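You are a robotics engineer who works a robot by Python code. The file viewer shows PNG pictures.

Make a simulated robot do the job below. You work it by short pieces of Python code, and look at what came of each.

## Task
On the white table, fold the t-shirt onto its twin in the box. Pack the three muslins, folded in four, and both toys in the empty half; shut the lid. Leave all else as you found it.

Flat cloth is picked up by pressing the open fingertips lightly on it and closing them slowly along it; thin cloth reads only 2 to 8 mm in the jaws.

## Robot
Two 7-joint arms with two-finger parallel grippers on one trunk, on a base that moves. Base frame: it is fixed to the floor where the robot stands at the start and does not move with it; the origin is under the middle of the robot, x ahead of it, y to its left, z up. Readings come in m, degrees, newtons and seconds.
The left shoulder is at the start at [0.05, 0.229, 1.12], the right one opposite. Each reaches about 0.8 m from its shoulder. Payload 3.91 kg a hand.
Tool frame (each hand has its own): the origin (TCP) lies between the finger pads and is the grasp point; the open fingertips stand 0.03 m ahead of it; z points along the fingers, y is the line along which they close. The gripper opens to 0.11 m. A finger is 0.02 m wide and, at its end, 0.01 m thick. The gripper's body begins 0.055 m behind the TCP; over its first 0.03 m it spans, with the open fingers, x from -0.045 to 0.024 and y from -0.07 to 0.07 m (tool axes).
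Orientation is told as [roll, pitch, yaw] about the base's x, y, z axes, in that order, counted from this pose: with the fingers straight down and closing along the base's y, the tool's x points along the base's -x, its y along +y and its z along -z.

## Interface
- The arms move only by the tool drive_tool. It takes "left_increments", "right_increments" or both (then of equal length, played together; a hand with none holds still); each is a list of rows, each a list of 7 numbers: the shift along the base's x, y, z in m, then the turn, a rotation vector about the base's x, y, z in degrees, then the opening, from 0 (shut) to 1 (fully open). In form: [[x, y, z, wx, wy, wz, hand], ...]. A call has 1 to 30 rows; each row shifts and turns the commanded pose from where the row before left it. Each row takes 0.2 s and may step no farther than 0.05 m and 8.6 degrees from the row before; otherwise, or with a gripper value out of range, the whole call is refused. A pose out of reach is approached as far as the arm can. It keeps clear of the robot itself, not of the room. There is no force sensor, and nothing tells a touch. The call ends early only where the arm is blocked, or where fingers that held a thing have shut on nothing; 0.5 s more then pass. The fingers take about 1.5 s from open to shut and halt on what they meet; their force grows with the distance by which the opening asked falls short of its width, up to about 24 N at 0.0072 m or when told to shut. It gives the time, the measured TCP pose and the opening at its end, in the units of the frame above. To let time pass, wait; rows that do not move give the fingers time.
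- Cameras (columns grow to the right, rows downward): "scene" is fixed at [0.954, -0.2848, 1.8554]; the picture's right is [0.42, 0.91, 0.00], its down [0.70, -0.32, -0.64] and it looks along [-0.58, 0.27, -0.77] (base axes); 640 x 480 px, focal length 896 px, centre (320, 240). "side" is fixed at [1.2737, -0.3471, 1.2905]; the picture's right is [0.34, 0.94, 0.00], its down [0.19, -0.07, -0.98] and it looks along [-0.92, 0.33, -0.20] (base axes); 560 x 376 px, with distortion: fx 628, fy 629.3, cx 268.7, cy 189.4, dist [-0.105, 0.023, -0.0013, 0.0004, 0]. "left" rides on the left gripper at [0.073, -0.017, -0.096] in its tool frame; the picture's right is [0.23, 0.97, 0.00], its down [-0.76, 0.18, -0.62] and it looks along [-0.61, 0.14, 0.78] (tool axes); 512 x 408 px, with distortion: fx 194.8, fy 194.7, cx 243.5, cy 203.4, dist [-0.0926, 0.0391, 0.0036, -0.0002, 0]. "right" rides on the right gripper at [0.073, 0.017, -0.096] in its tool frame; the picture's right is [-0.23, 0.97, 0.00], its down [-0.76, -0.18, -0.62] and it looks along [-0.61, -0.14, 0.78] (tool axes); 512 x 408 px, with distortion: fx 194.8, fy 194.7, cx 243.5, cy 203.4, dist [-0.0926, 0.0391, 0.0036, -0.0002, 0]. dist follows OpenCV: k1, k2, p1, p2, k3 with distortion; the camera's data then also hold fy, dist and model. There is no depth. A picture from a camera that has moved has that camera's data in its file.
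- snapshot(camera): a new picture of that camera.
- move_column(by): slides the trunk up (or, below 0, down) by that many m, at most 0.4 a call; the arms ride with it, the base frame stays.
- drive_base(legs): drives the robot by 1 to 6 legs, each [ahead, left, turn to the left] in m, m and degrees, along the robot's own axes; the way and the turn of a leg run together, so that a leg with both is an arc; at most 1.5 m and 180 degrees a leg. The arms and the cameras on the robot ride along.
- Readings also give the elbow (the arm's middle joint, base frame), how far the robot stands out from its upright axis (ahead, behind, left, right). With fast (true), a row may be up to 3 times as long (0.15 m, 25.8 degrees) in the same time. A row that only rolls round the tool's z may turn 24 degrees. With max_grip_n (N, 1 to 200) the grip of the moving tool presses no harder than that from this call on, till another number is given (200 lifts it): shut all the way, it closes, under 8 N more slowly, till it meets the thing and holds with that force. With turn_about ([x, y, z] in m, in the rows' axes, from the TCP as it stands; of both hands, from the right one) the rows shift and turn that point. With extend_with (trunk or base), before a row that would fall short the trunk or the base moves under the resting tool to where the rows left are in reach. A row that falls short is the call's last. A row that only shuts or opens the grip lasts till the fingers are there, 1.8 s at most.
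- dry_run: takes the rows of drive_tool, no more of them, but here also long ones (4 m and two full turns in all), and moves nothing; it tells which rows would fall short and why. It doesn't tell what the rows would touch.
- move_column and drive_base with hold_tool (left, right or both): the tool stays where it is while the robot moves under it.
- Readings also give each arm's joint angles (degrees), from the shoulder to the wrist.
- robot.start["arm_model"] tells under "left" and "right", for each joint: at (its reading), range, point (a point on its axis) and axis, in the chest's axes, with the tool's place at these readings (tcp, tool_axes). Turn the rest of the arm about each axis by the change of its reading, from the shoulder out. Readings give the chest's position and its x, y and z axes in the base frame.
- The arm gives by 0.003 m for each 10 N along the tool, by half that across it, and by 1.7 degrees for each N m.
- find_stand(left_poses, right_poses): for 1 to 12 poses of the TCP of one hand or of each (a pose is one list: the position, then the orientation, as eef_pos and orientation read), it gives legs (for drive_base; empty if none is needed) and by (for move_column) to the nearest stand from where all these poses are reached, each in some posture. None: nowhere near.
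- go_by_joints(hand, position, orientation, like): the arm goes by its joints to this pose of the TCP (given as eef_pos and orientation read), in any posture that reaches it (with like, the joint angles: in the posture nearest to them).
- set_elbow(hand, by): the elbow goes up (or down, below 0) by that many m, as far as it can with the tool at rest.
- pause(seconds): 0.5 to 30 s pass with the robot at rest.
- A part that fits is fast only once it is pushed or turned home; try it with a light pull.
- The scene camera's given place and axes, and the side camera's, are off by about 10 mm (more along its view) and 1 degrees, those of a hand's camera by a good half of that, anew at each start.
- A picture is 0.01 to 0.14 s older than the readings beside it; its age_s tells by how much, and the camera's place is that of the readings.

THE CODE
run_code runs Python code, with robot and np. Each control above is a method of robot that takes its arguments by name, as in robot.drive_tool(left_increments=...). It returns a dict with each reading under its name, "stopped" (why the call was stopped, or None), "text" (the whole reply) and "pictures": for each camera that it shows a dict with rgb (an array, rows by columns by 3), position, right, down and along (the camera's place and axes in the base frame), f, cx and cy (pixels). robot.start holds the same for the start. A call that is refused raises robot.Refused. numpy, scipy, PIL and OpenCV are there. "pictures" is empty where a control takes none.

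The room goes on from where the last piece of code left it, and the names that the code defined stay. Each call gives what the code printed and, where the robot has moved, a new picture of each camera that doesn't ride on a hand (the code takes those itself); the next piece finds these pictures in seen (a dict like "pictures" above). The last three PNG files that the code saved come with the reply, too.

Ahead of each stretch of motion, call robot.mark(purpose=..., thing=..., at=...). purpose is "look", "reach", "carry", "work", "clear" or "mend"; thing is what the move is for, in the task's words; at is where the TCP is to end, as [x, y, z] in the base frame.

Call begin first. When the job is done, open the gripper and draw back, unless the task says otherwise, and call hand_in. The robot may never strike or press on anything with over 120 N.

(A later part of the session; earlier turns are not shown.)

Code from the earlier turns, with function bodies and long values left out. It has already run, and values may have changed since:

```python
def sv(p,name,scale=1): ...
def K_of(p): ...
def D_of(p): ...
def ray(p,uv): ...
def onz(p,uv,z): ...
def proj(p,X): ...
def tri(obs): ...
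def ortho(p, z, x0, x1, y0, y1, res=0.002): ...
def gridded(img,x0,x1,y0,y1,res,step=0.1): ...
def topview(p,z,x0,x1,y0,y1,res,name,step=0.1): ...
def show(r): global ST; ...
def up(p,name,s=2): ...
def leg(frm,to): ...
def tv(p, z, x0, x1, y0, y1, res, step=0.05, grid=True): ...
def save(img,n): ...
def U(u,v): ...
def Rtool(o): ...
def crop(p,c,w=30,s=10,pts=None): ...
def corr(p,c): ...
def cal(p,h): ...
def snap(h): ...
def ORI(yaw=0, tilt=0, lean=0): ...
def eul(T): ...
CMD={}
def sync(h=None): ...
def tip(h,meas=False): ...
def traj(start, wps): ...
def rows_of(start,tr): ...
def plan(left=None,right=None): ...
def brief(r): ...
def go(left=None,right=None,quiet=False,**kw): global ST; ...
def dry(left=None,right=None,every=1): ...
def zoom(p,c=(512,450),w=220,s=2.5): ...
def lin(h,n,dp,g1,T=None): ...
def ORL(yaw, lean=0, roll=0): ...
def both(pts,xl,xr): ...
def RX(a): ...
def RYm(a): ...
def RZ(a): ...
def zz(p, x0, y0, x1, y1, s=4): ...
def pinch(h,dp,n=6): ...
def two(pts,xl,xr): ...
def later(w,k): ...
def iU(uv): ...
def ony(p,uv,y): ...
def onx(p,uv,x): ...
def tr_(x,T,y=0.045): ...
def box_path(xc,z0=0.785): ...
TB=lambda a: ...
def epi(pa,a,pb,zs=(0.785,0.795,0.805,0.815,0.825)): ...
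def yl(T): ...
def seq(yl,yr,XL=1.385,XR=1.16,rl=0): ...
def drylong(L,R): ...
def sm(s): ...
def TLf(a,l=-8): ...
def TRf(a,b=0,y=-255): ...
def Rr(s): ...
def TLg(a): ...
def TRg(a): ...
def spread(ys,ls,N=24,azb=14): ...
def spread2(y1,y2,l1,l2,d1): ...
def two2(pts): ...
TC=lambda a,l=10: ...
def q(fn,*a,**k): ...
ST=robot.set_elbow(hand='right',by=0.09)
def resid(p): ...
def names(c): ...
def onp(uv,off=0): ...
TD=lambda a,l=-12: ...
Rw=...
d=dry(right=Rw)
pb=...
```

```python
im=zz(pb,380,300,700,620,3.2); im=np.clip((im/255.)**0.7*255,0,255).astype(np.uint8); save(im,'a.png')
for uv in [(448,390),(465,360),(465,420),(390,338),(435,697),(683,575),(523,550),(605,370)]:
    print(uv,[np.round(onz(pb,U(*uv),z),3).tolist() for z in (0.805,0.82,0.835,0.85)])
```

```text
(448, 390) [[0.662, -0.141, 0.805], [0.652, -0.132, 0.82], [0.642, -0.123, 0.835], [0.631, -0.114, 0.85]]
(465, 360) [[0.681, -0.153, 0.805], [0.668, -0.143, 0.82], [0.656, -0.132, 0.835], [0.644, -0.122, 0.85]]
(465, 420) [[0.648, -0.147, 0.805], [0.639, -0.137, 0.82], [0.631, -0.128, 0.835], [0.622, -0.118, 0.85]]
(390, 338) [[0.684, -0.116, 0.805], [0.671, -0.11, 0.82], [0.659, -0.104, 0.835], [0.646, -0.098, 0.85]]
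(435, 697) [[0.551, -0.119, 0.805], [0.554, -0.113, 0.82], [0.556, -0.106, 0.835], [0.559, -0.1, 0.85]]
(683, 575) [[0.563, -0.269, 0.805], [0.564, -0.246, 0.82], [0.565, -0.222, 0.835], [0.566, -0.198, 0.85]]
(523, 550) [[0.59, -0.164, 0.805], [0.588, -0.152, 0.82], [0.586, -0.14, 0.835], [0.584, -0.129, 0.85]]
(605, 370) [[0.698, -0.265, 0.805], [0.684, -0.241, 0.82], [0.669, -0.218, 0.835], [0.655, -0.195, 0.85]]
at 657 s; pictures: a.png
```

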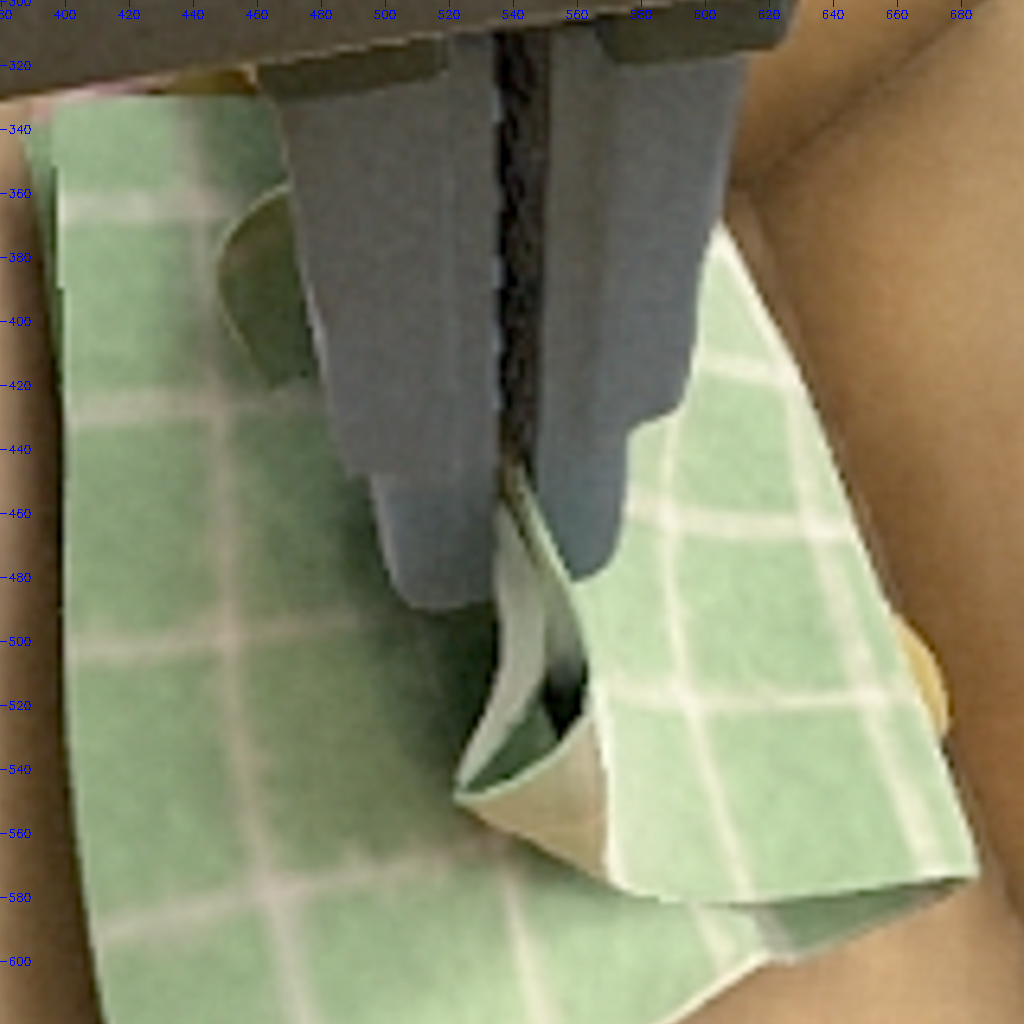

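```python
for a_ in (56,52,48,44):
    Rw=[(5,[0.606,-0.17,0.868],TD(a_,-12),0)]
    t=q(dry,right=Rw); print(a_,t[:120])
    if 'every row' in t: break
if 'every row' in t:
    robot.mark(purpose='mend',thing='green muslin',at=[0.612,-0.147,0.886])
    go(right=Rw)
    pb=snap('right')
    im=zz(pb,340,290,720,680,2.7); im=np.clip((im/255.)**0.7*255,0,255).astype(np.uint8); save(im,'a.png')
```

```text
56 every row is in reach
t=658.3 stopped=None
 left tip [ 1.42   -0.0292  0.999 ] (cmd [ 1.42 -0.03  1.  ]) ori [41.6, 5.5, 83.9] grip 0.0496 elbow [1.561, 0.2709, 1.144] q [101.5, 69.0, -98.6, 72.1, -44.9, 90.6, -3.9]
 right tip [ 0.6058 -0.1706  0.8679] (cmd [ 0.606 -0.17   0.868]) ori [-56.8, 6.7, -10.1] grip 0.0024 elbow [0.541, 0.264, 1.0999] q [83.2, 68.0, -105.7, 94.2, -158.4, 38.7, 166.1]
at 659 s; pictures: scene, side, a.png
```

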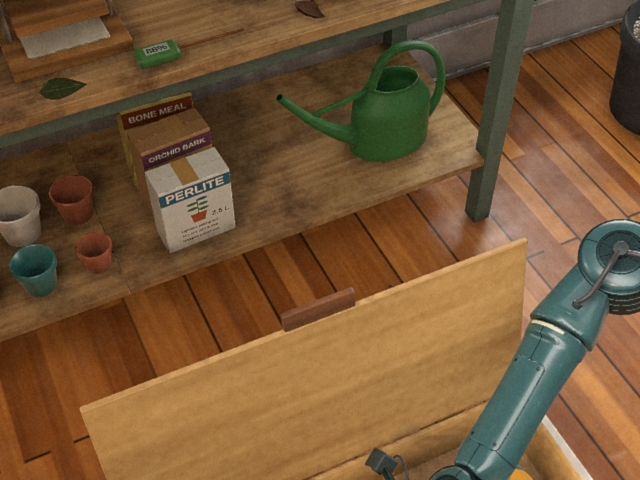

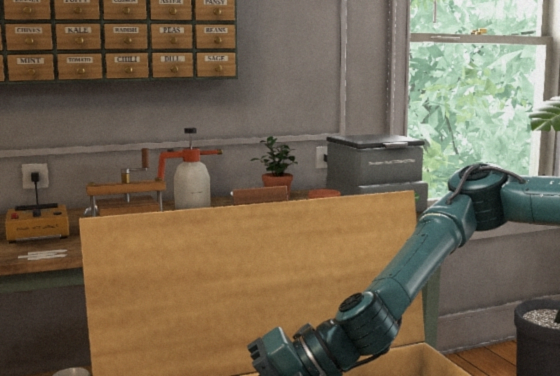

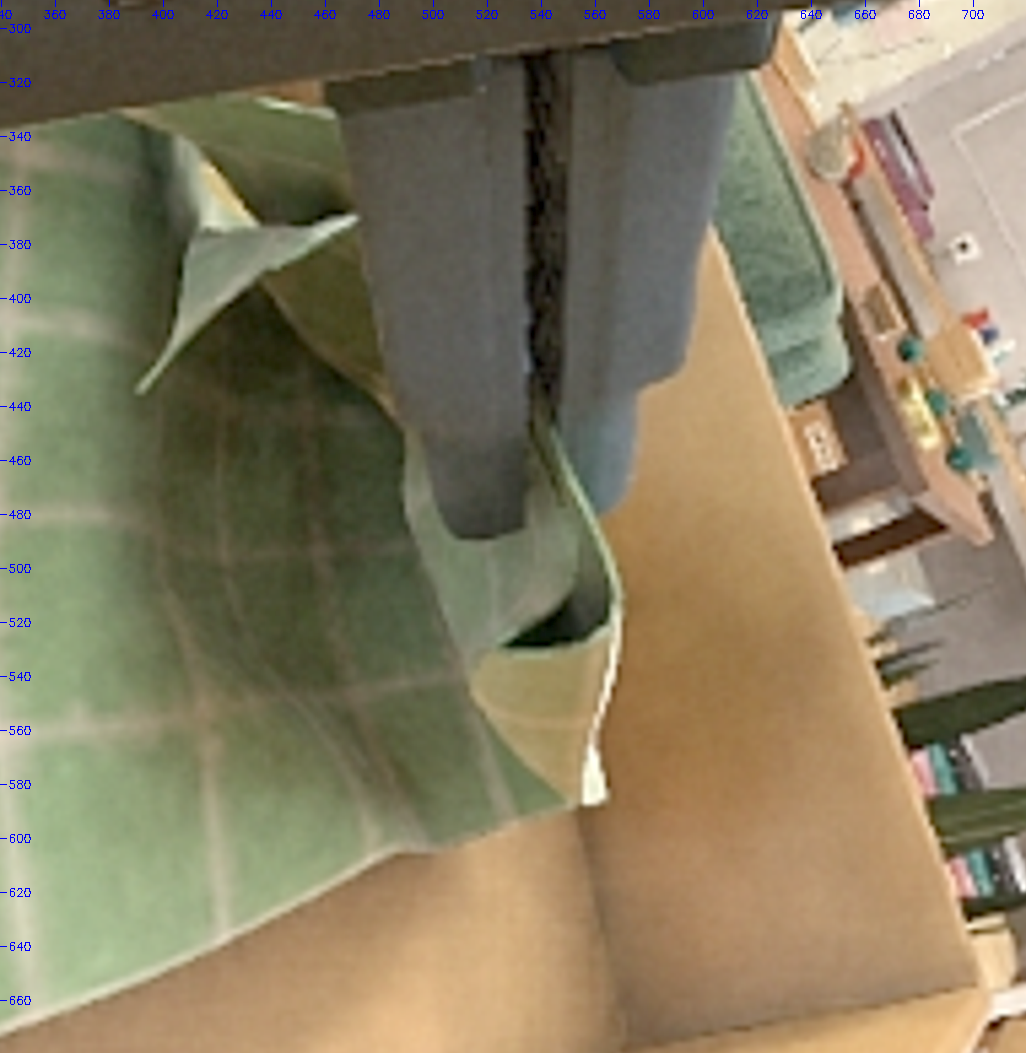

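```python
for uv in [(392,435),(413,375),(472,370),(380,330),(525,528)]:
    print(uv,[np.round(onz(pb,U(*uv),z),3).tolist() for z in (0.81,0.825,0.84,0.86,0.88)])
print(pb['position']); up(pb,'r.png')
```

```text
(392, 435) [[0.634, -0.159, 0.81], [0.624, -0.145, 0.825], [0.615, -0.131, 0.84], [0.603, -0.113, 0.86], [0.59, -0.094, 0.88]]
(413, 375) [[0.671, -0.175, 0.81], [0.657, -0.159, 0.825], [0.643, -0.143, 0.84], [0.624, -0.122, 0.86], [0.605, -0.101, 0.88]]
(472, 370) [[0.697, -0.229, 0.81], [0.679, -0.206, 0.825], [0.662, -0.183, 0.84], [0.639, -0.153, 0.86], [0.615, -0.122, 0.88]]
(380, 330) [[0.689, -0.156, 0.81], [0.673, -0.142, 0.825], [0.656, -0.129, 0.84], [0.634, -0.111, 0.86], [0.612, -0.093, 0.88]]
(525, 528) [[0.596, -0.253, 0.81], [0.592, -0.227, 0.825], [0.587, -0.201, 0.84], [0.581, -0.167, 0.86], [0.575, -0.132, 0.88]]
[ 0.56053688 -0.05060122  0.9271881 ]
at 659 s; pictures: r.png
```

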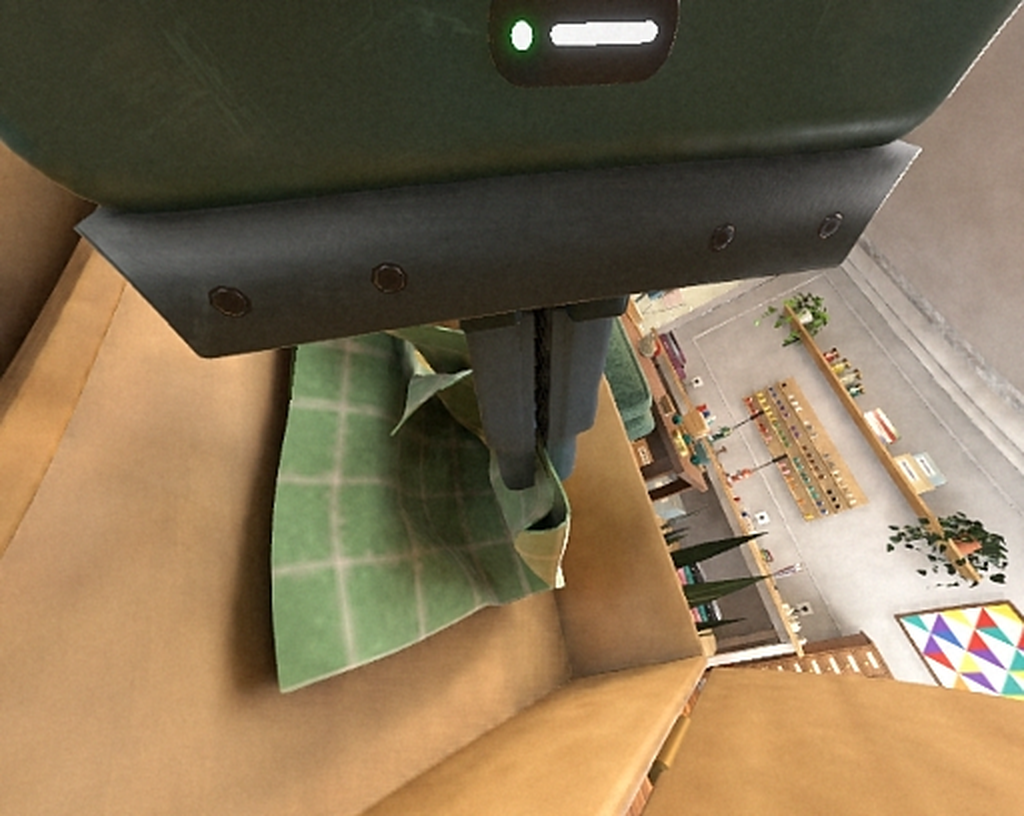

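```python
Rw=[(4,[0.642,-0.17,0.868],TD(55,-10),0),(6,[0.643,-0.167,0.853],TD(52,-10),0),(9,[0.624,-0.158,0.842],TD(46,-10),0),(13,[0.606,-0.147,0.829],TD(40,-8),0)]
d=dry(right=Rw)
if 'every row' in d['text']:
    robot.mark(purpose='work',thing='green muslin',at=[0.61,-0.128,0.852])
    go(right=Rw)
    pb=snap('right')
    im=zz(pb,340,290,720,720,2.4); im=np.clip((im/255.)**0.7*255,0,255).astype(np.uint8); save(im,'a.png'); save(tv(pb,0.81,0.48,0.78,-0.34,0.0,0.0005),'t.png')
```

```text
rows 13 every 1 every row is in reach
t=661.7 stopped=None
 left tip [ 1.42   -0.0294  0.9996] (cmd [ 1.42 -0.03  1.  ]) ori [41.6, 5.5, 83.9] grip 0.0496 elbow [1.561, 0.2709, 1.144] q [101.7, 68.9, -98.5, 72.0, -44.9, 90.8, -3.8]
 right tip [ 0.6058 -0.1467  0.8286] (cmd [ 0.606 -0.147  0.829]) ori [-40.2, 6.0, -5.3] grip 0.0024 elbow [0.5421, 0.2631, 1.0889] q [77.7, 67.5, -96.5, 89.6, -128.7, 42.7, 135.7]
at 662 s; pictures: scene, side, a.png, t.png
```

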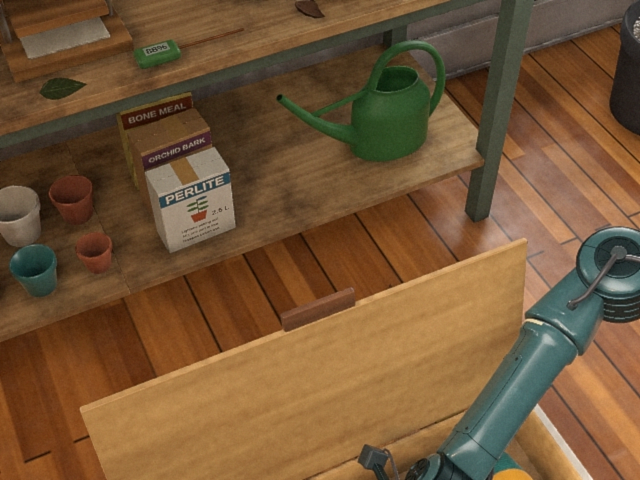

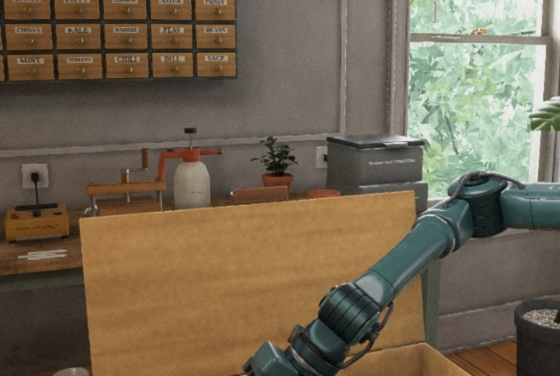

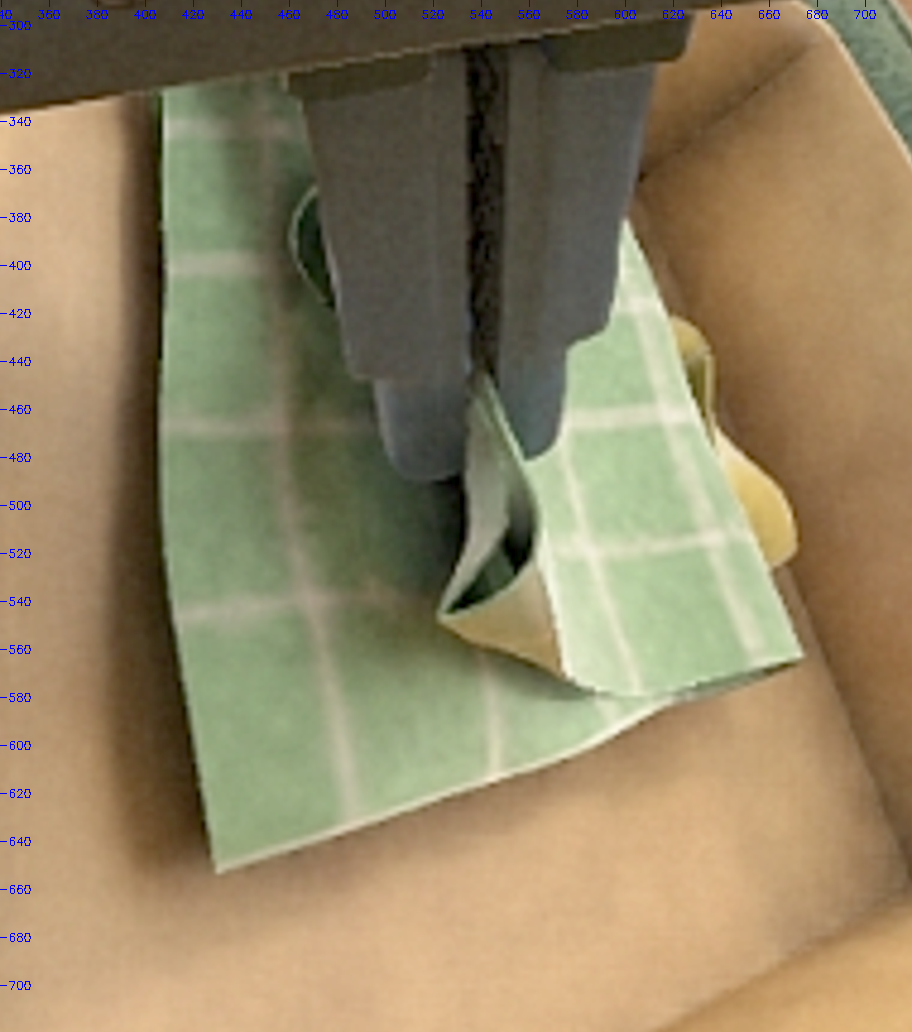

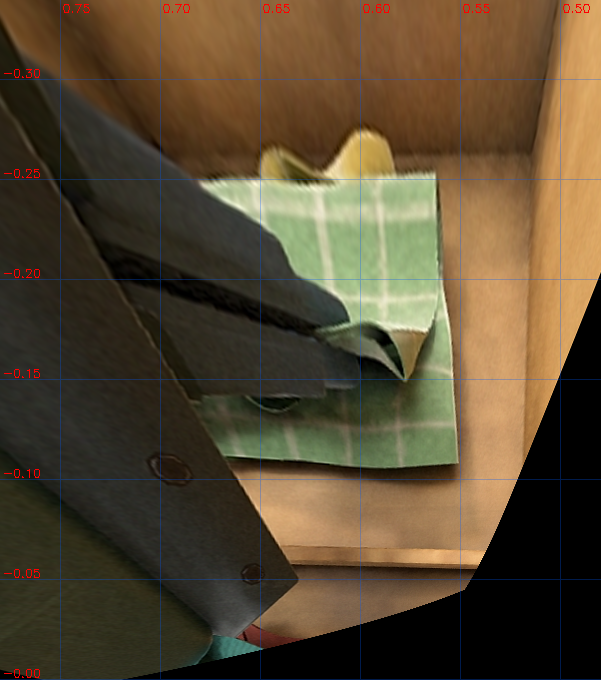

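```python
Rw=[(2,[0.606,-0.146,0.829],TD(39,-7),0.011),(5,[0.634,-0.146,0.830],TD(35,-3),0.011),(8,[0.664,-0.145,0.832],TD(32,0),0.012),(11,[0.668,-0.122,0.852],TD(32,0),0.018),(14,[0.665,-0.115,0.895],TD(28,-2),0.03),(18,[0.675,-0.13,0.96],RX(-18)@ORL(-255,-4),0.045)]
d=dry(right=Rw)
if 'every row' in d['text']:
    robot.mark(purpose='clear',thing='green muslin',at=[0.677,-0.121,0.988])
    go(right=Rw)
    pb=snap('right')
    up(pb,'r.png'); save(tv(pb,0.81,0.48,0.78,-0.34,0.0,0.0004),'t.png')
```

```text
rows 18 every 1 every row is in reach
t=666.0 stopped=None
 left tip [ 1.4199 -0.0294  0.9996] (cmd [ 1.42 -0.03  1.  ]) ori [41.6, 5.5, 83.9] grip 0.0496 elbow [1.561, 0.2709, 1.144] q [101.6, 68.9, -98.6, 72.0, -44.9, 90.7, -3.9]
 right tip [ 0.6747 -0.1294  0.9598] (cmd [ 0.675 -0.13   0.96 ]) ori [-17.5, 8.3, 13.0] grip 0.0448 elbow [0.5688, 0.2171, 1.1452] q [97.7, 58.0, -92.8, 85.4, -98.5, 79.0, 104.0]
at 666 s; pictures: scene, side, r.png, t.png
```

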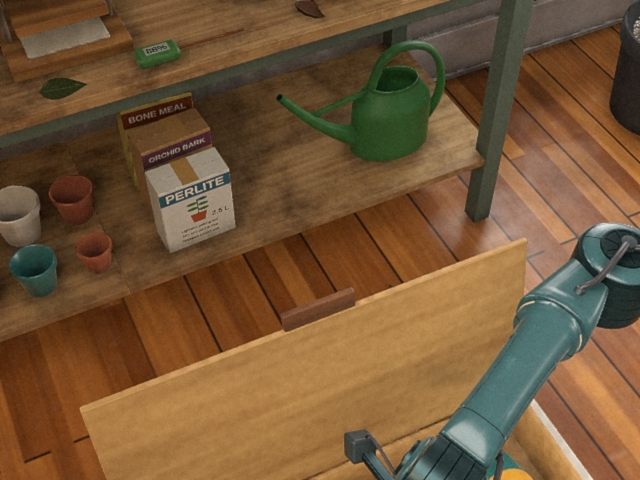

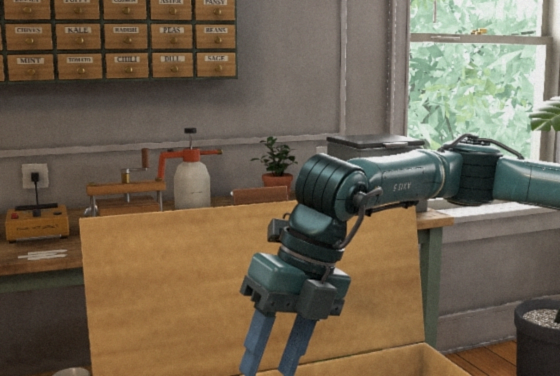

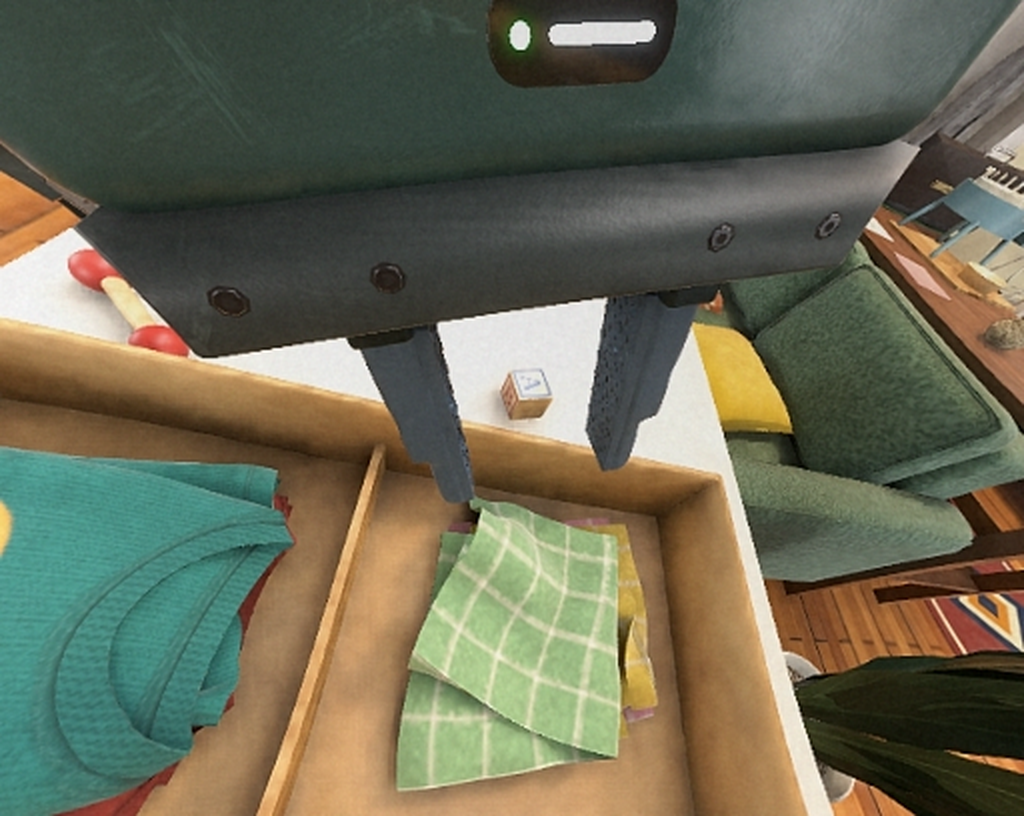

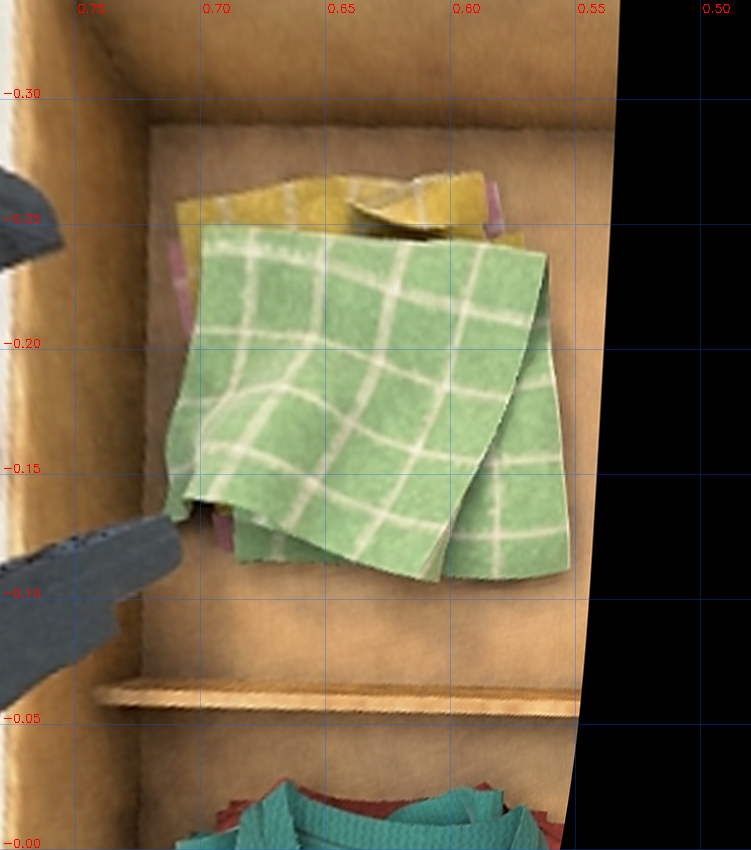

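```python
p=snap('right'); up(p,'a.png')
import inspect
print(tip('right'),tip('left'))
```

```text
[ 0.675 -0.13   0.96 ] [ 1.42 -0.03  1.  ]
at 666 s; pictures: a.png
```

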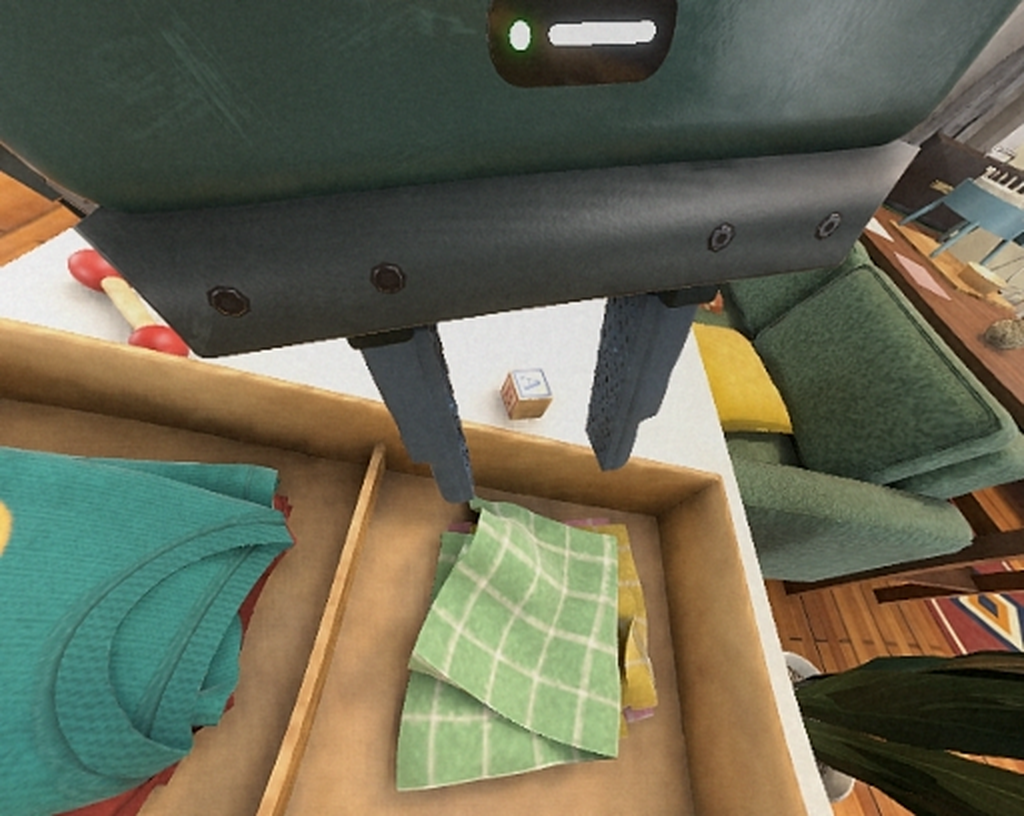

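```python
save(tv(p,0.81,0.50,0.76,-0.31,-0.04,0.0003,step=0.02),'b.png'); save(zz(p,380,470,680,810,3),'c.png')
print(ST['text'])
```

```text
clock: 666.0
left_eef_pos: [1.4399, -0.0294, 1.0219]
left_orientation: [41.6, 5.5, 83.9]
left_grip_width: 0.0496
left_joint angles: [101.6, 68.9, -98.6, 72.0, -44.9, 90.7, -3.9]
left_elbow: [1.561, 0.2709, 1.144]
right_eef_pos: [0.6767, -0.1197, 0.9881]
right_orientation: [-17.5, 8.3, 13.0]
right_grip_width: 0.0448
right_joint angles: [97.7, 58.0, -92.8, 85.4, -98.5, 79.0, 104.0]
right_elbow: [0.5688, 0.2171, 1.1452]
right joints allow a turn about the tool's z of: [70.0, -270.0]
trunk travel left (down, up): [-0.341, 0.162]
robot x, y, heading: [1.0518, 0.4458, -89.7]
stands out: [0.61, 0.3, 0.57, 0.54]
chest position: [1.0495, 0.4474, 1.1215]
chest axes: [[0.0019, -1.0, 0.0], [1.0, 0.0019, 0.0001], [-0.0001, 0.0, 1.0]]
at 666 s; pictures: b.png, c.png
```

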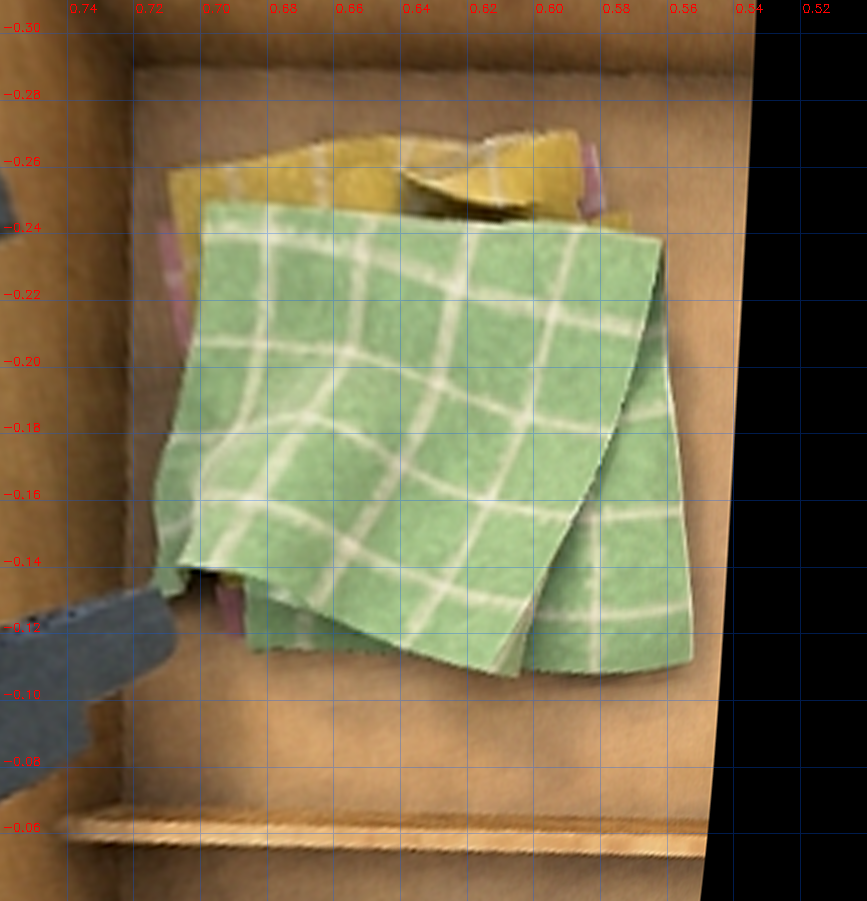

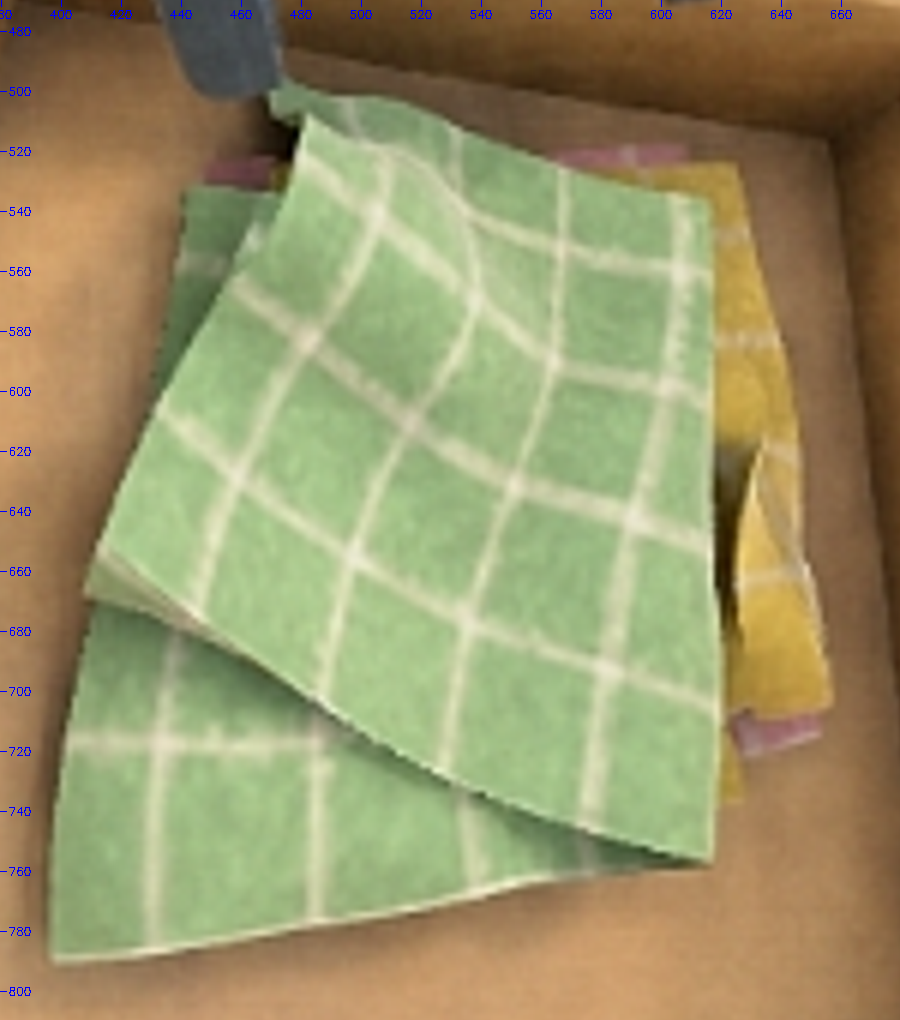

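```python
pA=p
Rw=[(9,[0.612,-0.135,0.868],ORI(-198,10,8),0.03)]
d=dry(right=Rw)
print(q(drylong,[(tip('left'),CMD['left'][1])]*3,[([0.612,-0.135,0.868],ORI(-198,10,8)),([0.604,-0.135,0.808],ORI(-198,10,8)),([0.56,-0.132,0.808],ORI(-176,22,8))]))
if 'every row' in d['text']:
    robot.mark(purpose='reach',thing='green muslin',at=[0.609,-0.131,0.84])
    go(right=Rw)
    pb=snap('right'); up(pb,'r.png'); save(tv(pb,0.81,0.50,0.76,-0.31,-0.04,0.0003,step=0.02),'t.png')
```

```text
rows 9 every 1 every row is in reach
every row is in reach
t=668.1 stopped=None
 left tip [ 1.42   -0.0294  0.9996] (cmd [ 1.42 -0.03  1.  ]) ori [41.6, 5.5, 83.9] grip 0.0496 elbow [1.561, 0.2709, 1.144] q [101.6, 68.9, -98.6, 72.0, -44.9, 90.7, -3.9]
 right tip [ 0.6115 -0.1344  0.8667] (cmd [ 0.612 -0.135  0.868]) ori [7.4, 10.5, 73.5] grip 0.0316 elbow [0.5908, 0.1881, 1.118] q [89.9, 51.5, -97.9, 66.9, -98.9, 77.9, 34.5]
at 668 s; pictures: scene, side, r.png, t.png
```

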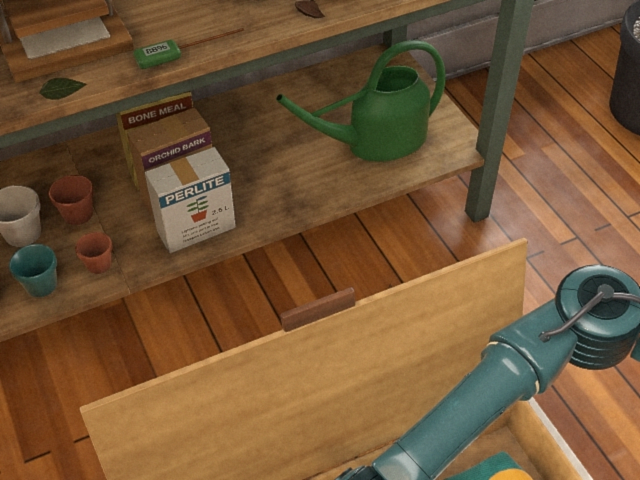

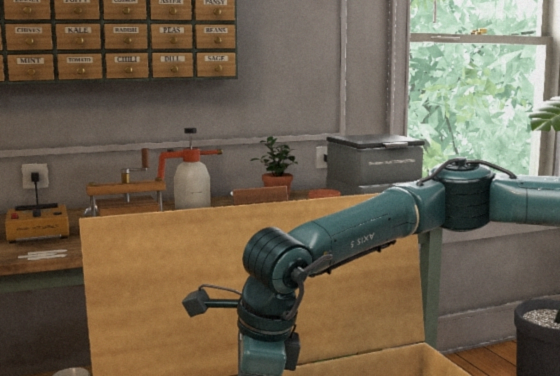

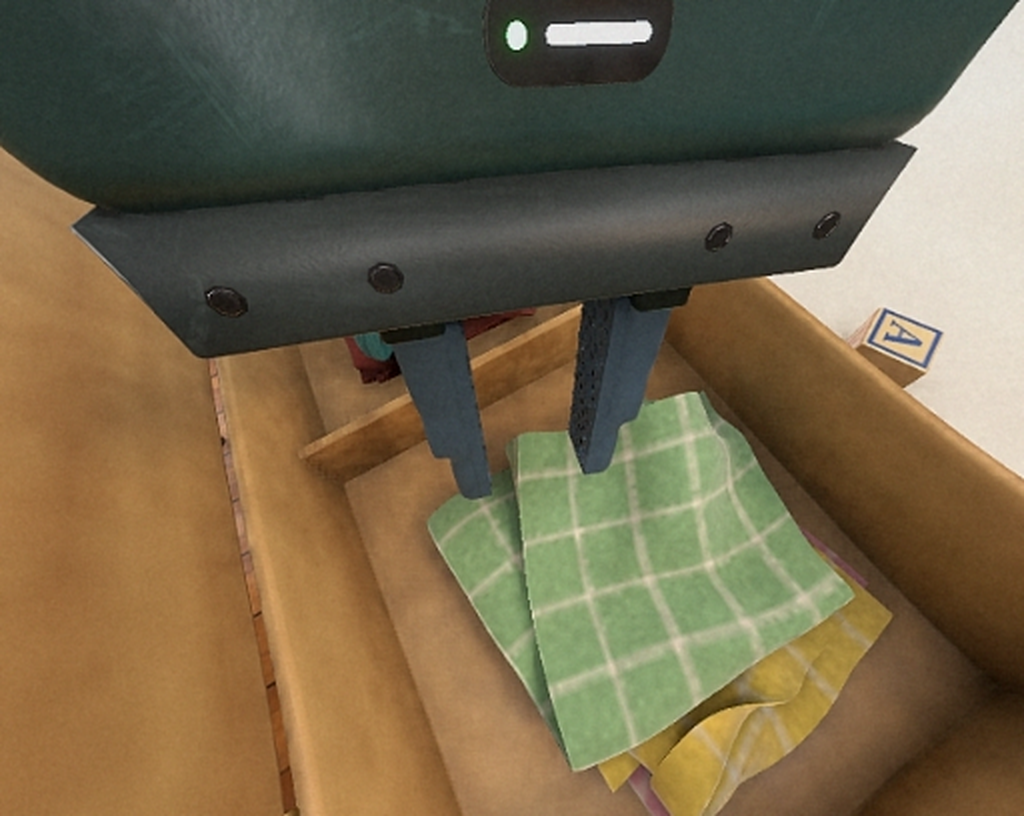

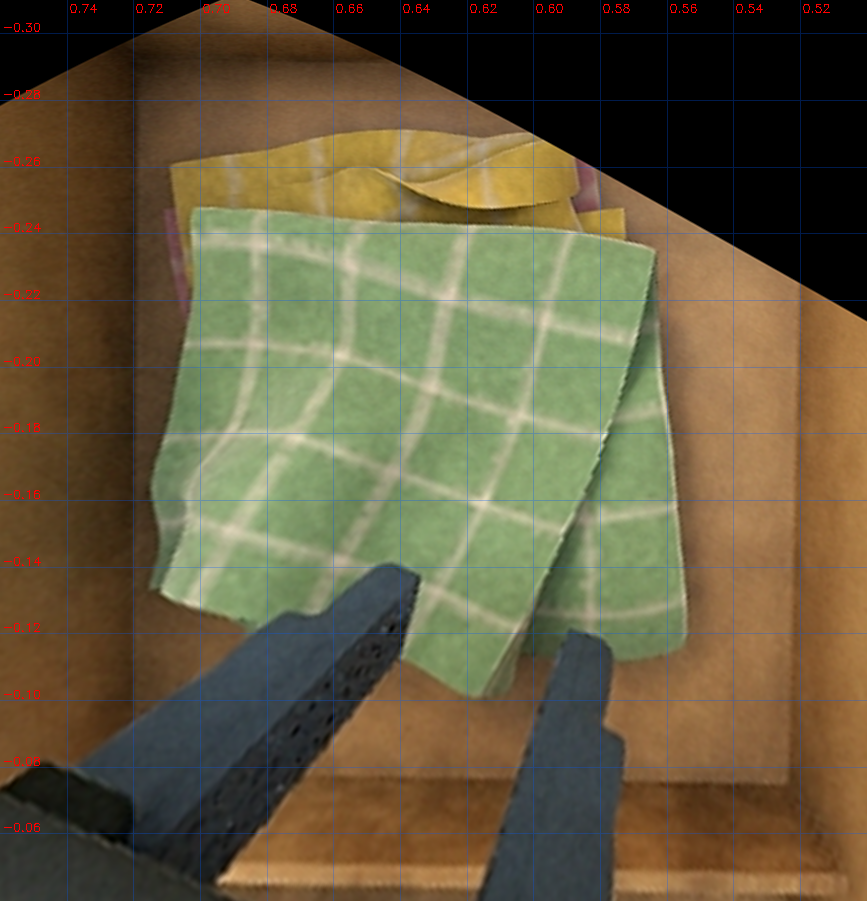

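```python
def t2(pa,ca,pb_,cb,x1=0.76,y0=-0.31,res=0.0003,z=0.81):
    A=np.zeros((3,3)); b=np.zeros(3); rs=[]
    for pp,c in ((pa,ca),(pb_,cb)):
        P=np.array([x1-c[0]*res,y0+c[1]*res,z]); 
        o,d=ray(pp,proj(pp,P) if np.ndim(proj(pp,P))==1 else proj(pp,P)[0]); d=d/np.linalg.norm(d)
        M=np.eye(3)-np.outer(d,d); A+=M; b+=M@o; rs.append((o,d))
    X=np.linalg.solve(A,b); return X.round(4),round(float(np.linalg.norm(np.cross(X-rs[0][0],rs[0][1]))),4)
pairs={'L4 s1r4':((447,586),(430,591)),'L4 s1r3':((486,502),(483,505)),'L4 s1r2':((525,416),(520,417)),'L4 s1r1':((553,313),(546,320)),'L4 s2r3':((402,463),(396,470)),'L4 s2r4':((350,545),(343,560)),'L4 s3r4':((255,498),(235,531)),'L4 s3r3':((310,415),(295,438)),
'fold r4':((527,606),(517,628)),'fold r3':((566,515),(560,530)),'L2 s r4':((597,616),(592,615)),'L2 s r3':((594,517),(590,519)),'L2 corner':((692,658),(684,645)),'L4 hump':((180,565),(162,594)),'nose -x':((661,240),(655,250)),'nose +x':((205,203),(194,208)),'L4 corner':((495,670),(482,696))}
for k,(a,b) in pairs.items(): print(k,t2(pA,a,pb,b))
print(pA['position'],pb['position'])
```

```text
L4 s1r4 (array([ 0.6276, -0.1338,  0.8165]), 0.0022)
L4 s1r3 (array([ 0.6145, -0.1588,  0.8128]), 0.0003)
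L4 s1r2 (array([ 0.6032, -0.1847,  0.8118]), 0.0007)
L4 s1r1 (array([ 0.5954, -0.2124,  0.8183]), 0.0008)
L4 s2r3 (array([ 0.6391, -0.1693,  0.8167]), 0.0005)
L4 s2r4 (array([ 0.6533, -0.1443,  0.8212]), 0.0002)
L4 s3r4 (array([ 0.6771, -0.1545,  0.8343]), 0.0004)
L4 s3r3 (array([ 0.6631, -0.1787,  0.83  ]), 0.0005)
fold r4 (array([ 0.6032, -0.1262,  0.8252]), 0.001)
fold r3 (array([ 0.5916, -0.1528,  0.8216]), 0.0006)
L2 s r4 (array([ 0.5816, -0.1253,  0.8096]), 0.0008)
L2 s r3 (array([ 0.5826, -0.1545,  0.8118]), 0.0006)
L2 corner (array([ 0.5517, -0.1133,  0.8009]), 0.0011)
L4 hump (array([ 0.699 , -0.1369,  0.83  ]), 0.0002)
nose -x (array([ 0.5645, -0.2319,  0.821 ]), 0.0009)
nose +x (array([ 0.6955, -0.2436,  0.8202]), 0.0006)
L4 corner (array([ 0.6125, -0.1081,  0.8268]), 0.0012)
[ 0.6087134  -0.09050528  1.07905079] [ 0.59571134 -0.18131811  1.00011559]
at 668 s; pictures: none, as the robot has not moved
```

```python
Rw=[(3,[0.607,-0.135,0.826],ORI(-198,10,8),0.03),(5,[0.606,-0.135,0.818],ORI(-198,10,8),0.03)]
d=dry(right=Rw)
if 'every row' in d['text']:
    go(right=Rw)
    pb=snap('right'); save(zz(pb,360,360,740,660,2.6),'a.png')
```

```text
rows 5 every 1 every row is in reach
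t=669.4 stopped=None
 left tip [ 1.4199 -0.0294  0.9996] (cmd [ 1.42 -0.03  1.  ]) ori [41.6, 5.5, 83.9] grip 0.0496 elbow [1.561, 0.2709, 1.144] q [101.6, 68.9, -98.6, 72.0, -44.9, 90.7, -3.9]
 right tip [ 0.6061 -0.1347  0.8169] (cmd [ 0.606 -0.135  0.818]) ori [7.3, 10.6, 73.3] grip 0.0316 elbow [0.595, 0.1849, 1.098] q [84.5, 50.3, -98.4, 63.8, -99.8, 72.0, 34.2]
at 669 s; pictures: scene, side, a.png
```

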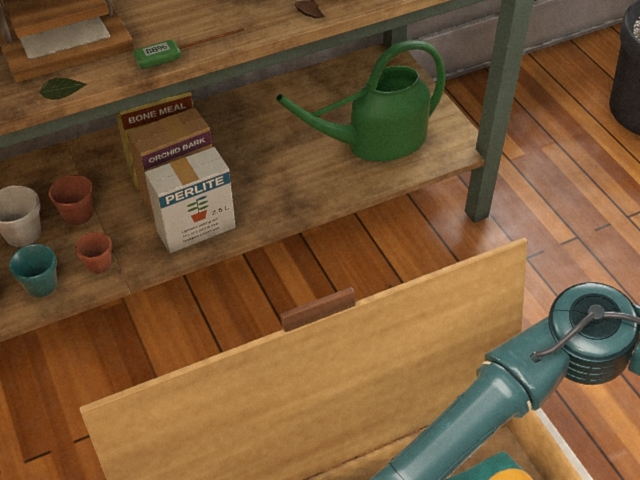

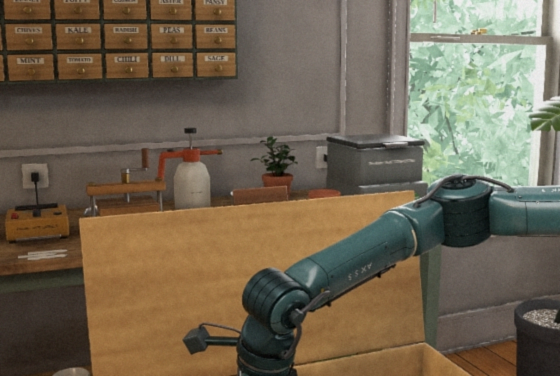

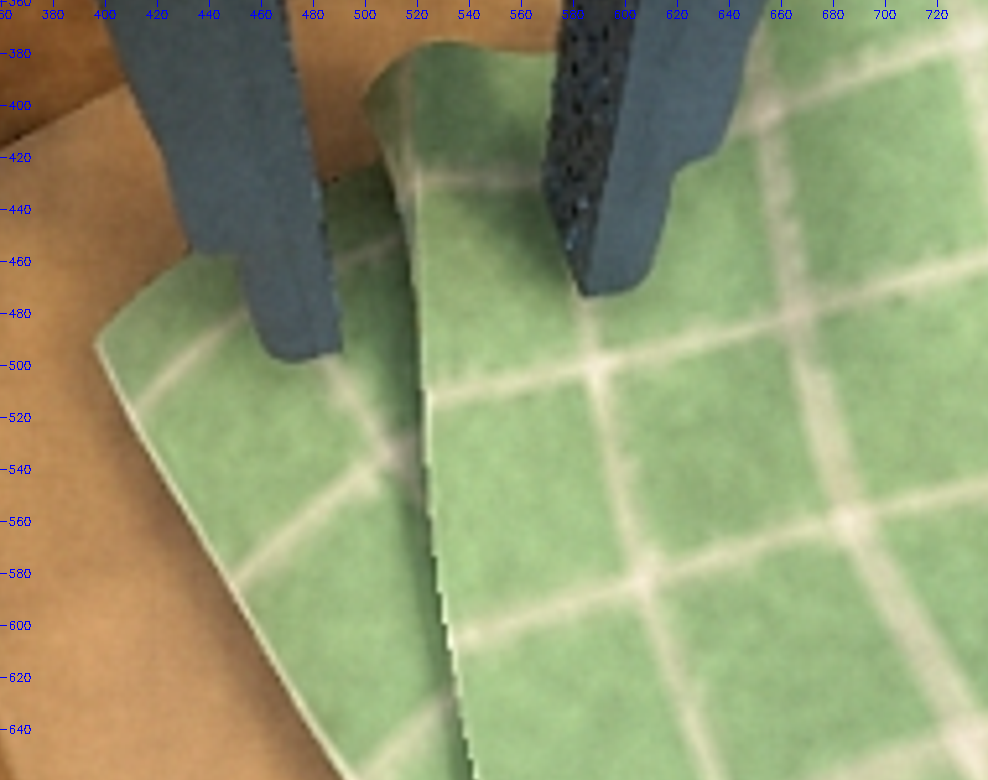

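```python
robot.mark(purpose='work',thing='green muslin',at=[0.607,-0.13,0.856])
go(right=pinch('right',[-0.004,0.001,0.0]))
pb=snap('right'); save(zz(pb,360,360,740,660,2.6),'a.png')
```

```text
t=672.2 stopped=None
 left tip [ 1.42   -0.0294  0.9996] (cmd [ 1.42 -0.03  1.  ]) ori [41.6, 5.5, 83.9] grip 0.0496 elbow [1.561, 0.2709, 1.144] q [101.6, 68.9, -98.6, 72.0, -44.9, 90.7, -3.9]
 right tip [ 0.6015 -0.1333  0.8172] (cmd [ 0.602  -0.134   0.8183]) ori [7.3, 10.6, 73.4] grip 0.0016 elbow [0.5931, 0.187, 1.0981] q [84.4, 50.8, -98.3, 63.8, -99.7, 71.9, 33.6]
at 672 s; pictures: scene, side, a.png
```

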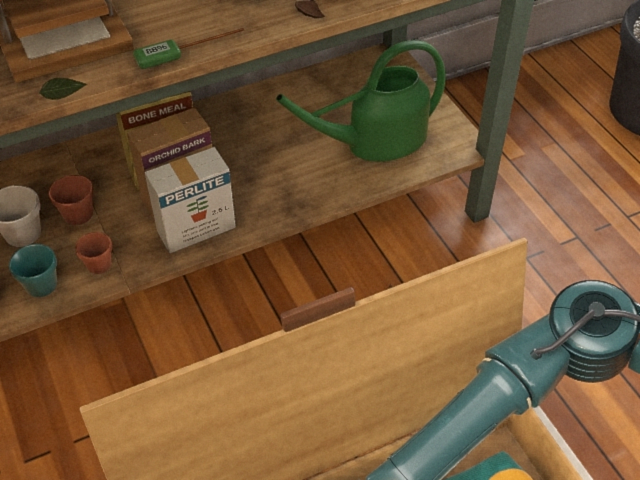

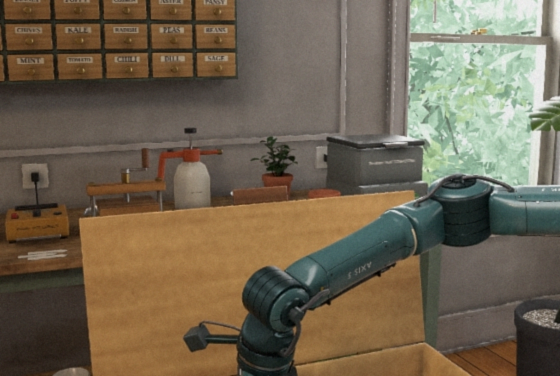

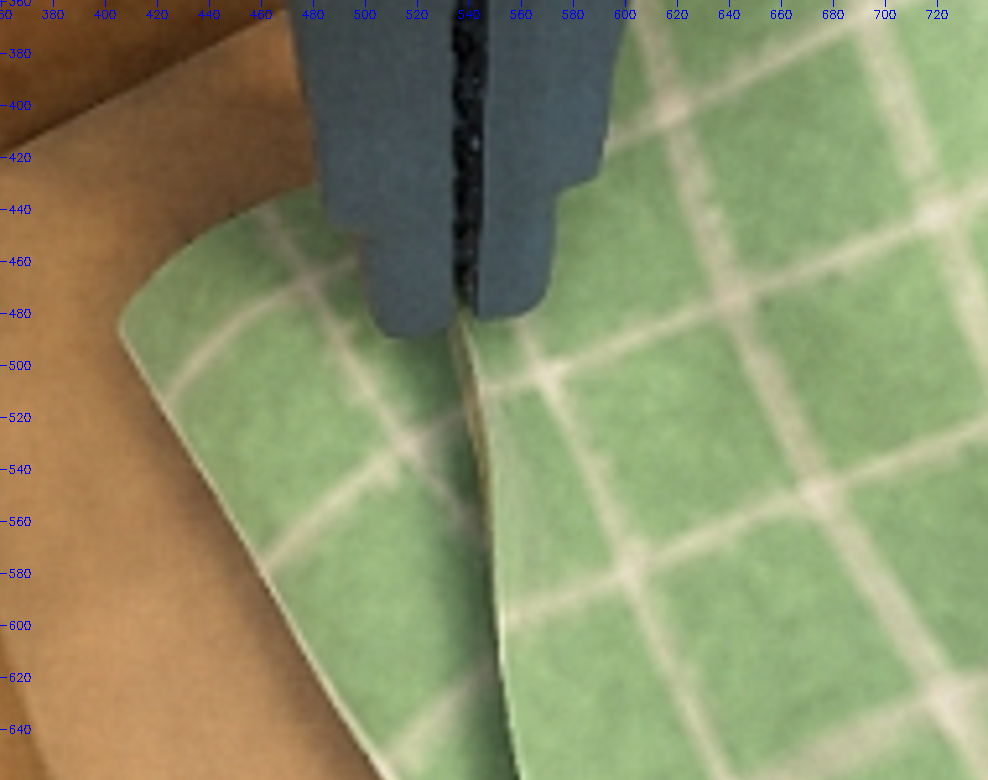

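```python
Rw=[(2,[0.597,-0.133,0.829],ORI(-195,13,8),0),(6,[0.575,-0.130,0.829],ORI(-183,19,8),0),(8,[0.569,-0.130,0.821],ORI(-179,21,8),0)]
d=dry(right=Rw)
if 'every row' in d['text']:
    robot.mark(purpose='work',thing='green muslin',at=[0.58,-0.126,0.849])
    go(right=Rw)
    pb=snap('right'); up(pb,'r.png'); save(tv(pb,0.815,0.50,0.76,-0.31,-0.04,0.0003,step=0.02),'t.png')
```

```text
rows 8 every 1 every row is in reach
t=674.2 stopped=None
 left tip [ 1.42   -0.0298  0.9996] (cmd [ 1.42 -0.03  1.  ]) ori [41.6, 5.5, 83.9] grip 0.0496 elbow [1.5609, 0.2708, 1.1471] q [101.2, 69.0, -98.7, 72.1, -44.9, 90.3, -4.1]
 right tip [ 0.5687 -0.13    0.8209] (cmd [ 0.569 -0.13   0.821]) ori [21.2, 7.1, 93.7] grip 0.0016 elbow [0.5939, 0.1851, 1.1069] q [86.5, 50.5, -104.2, 65.1, -108.1, 72.3, 18.8]
at 674 s; pictures: scene, side, r.png, t.png
```

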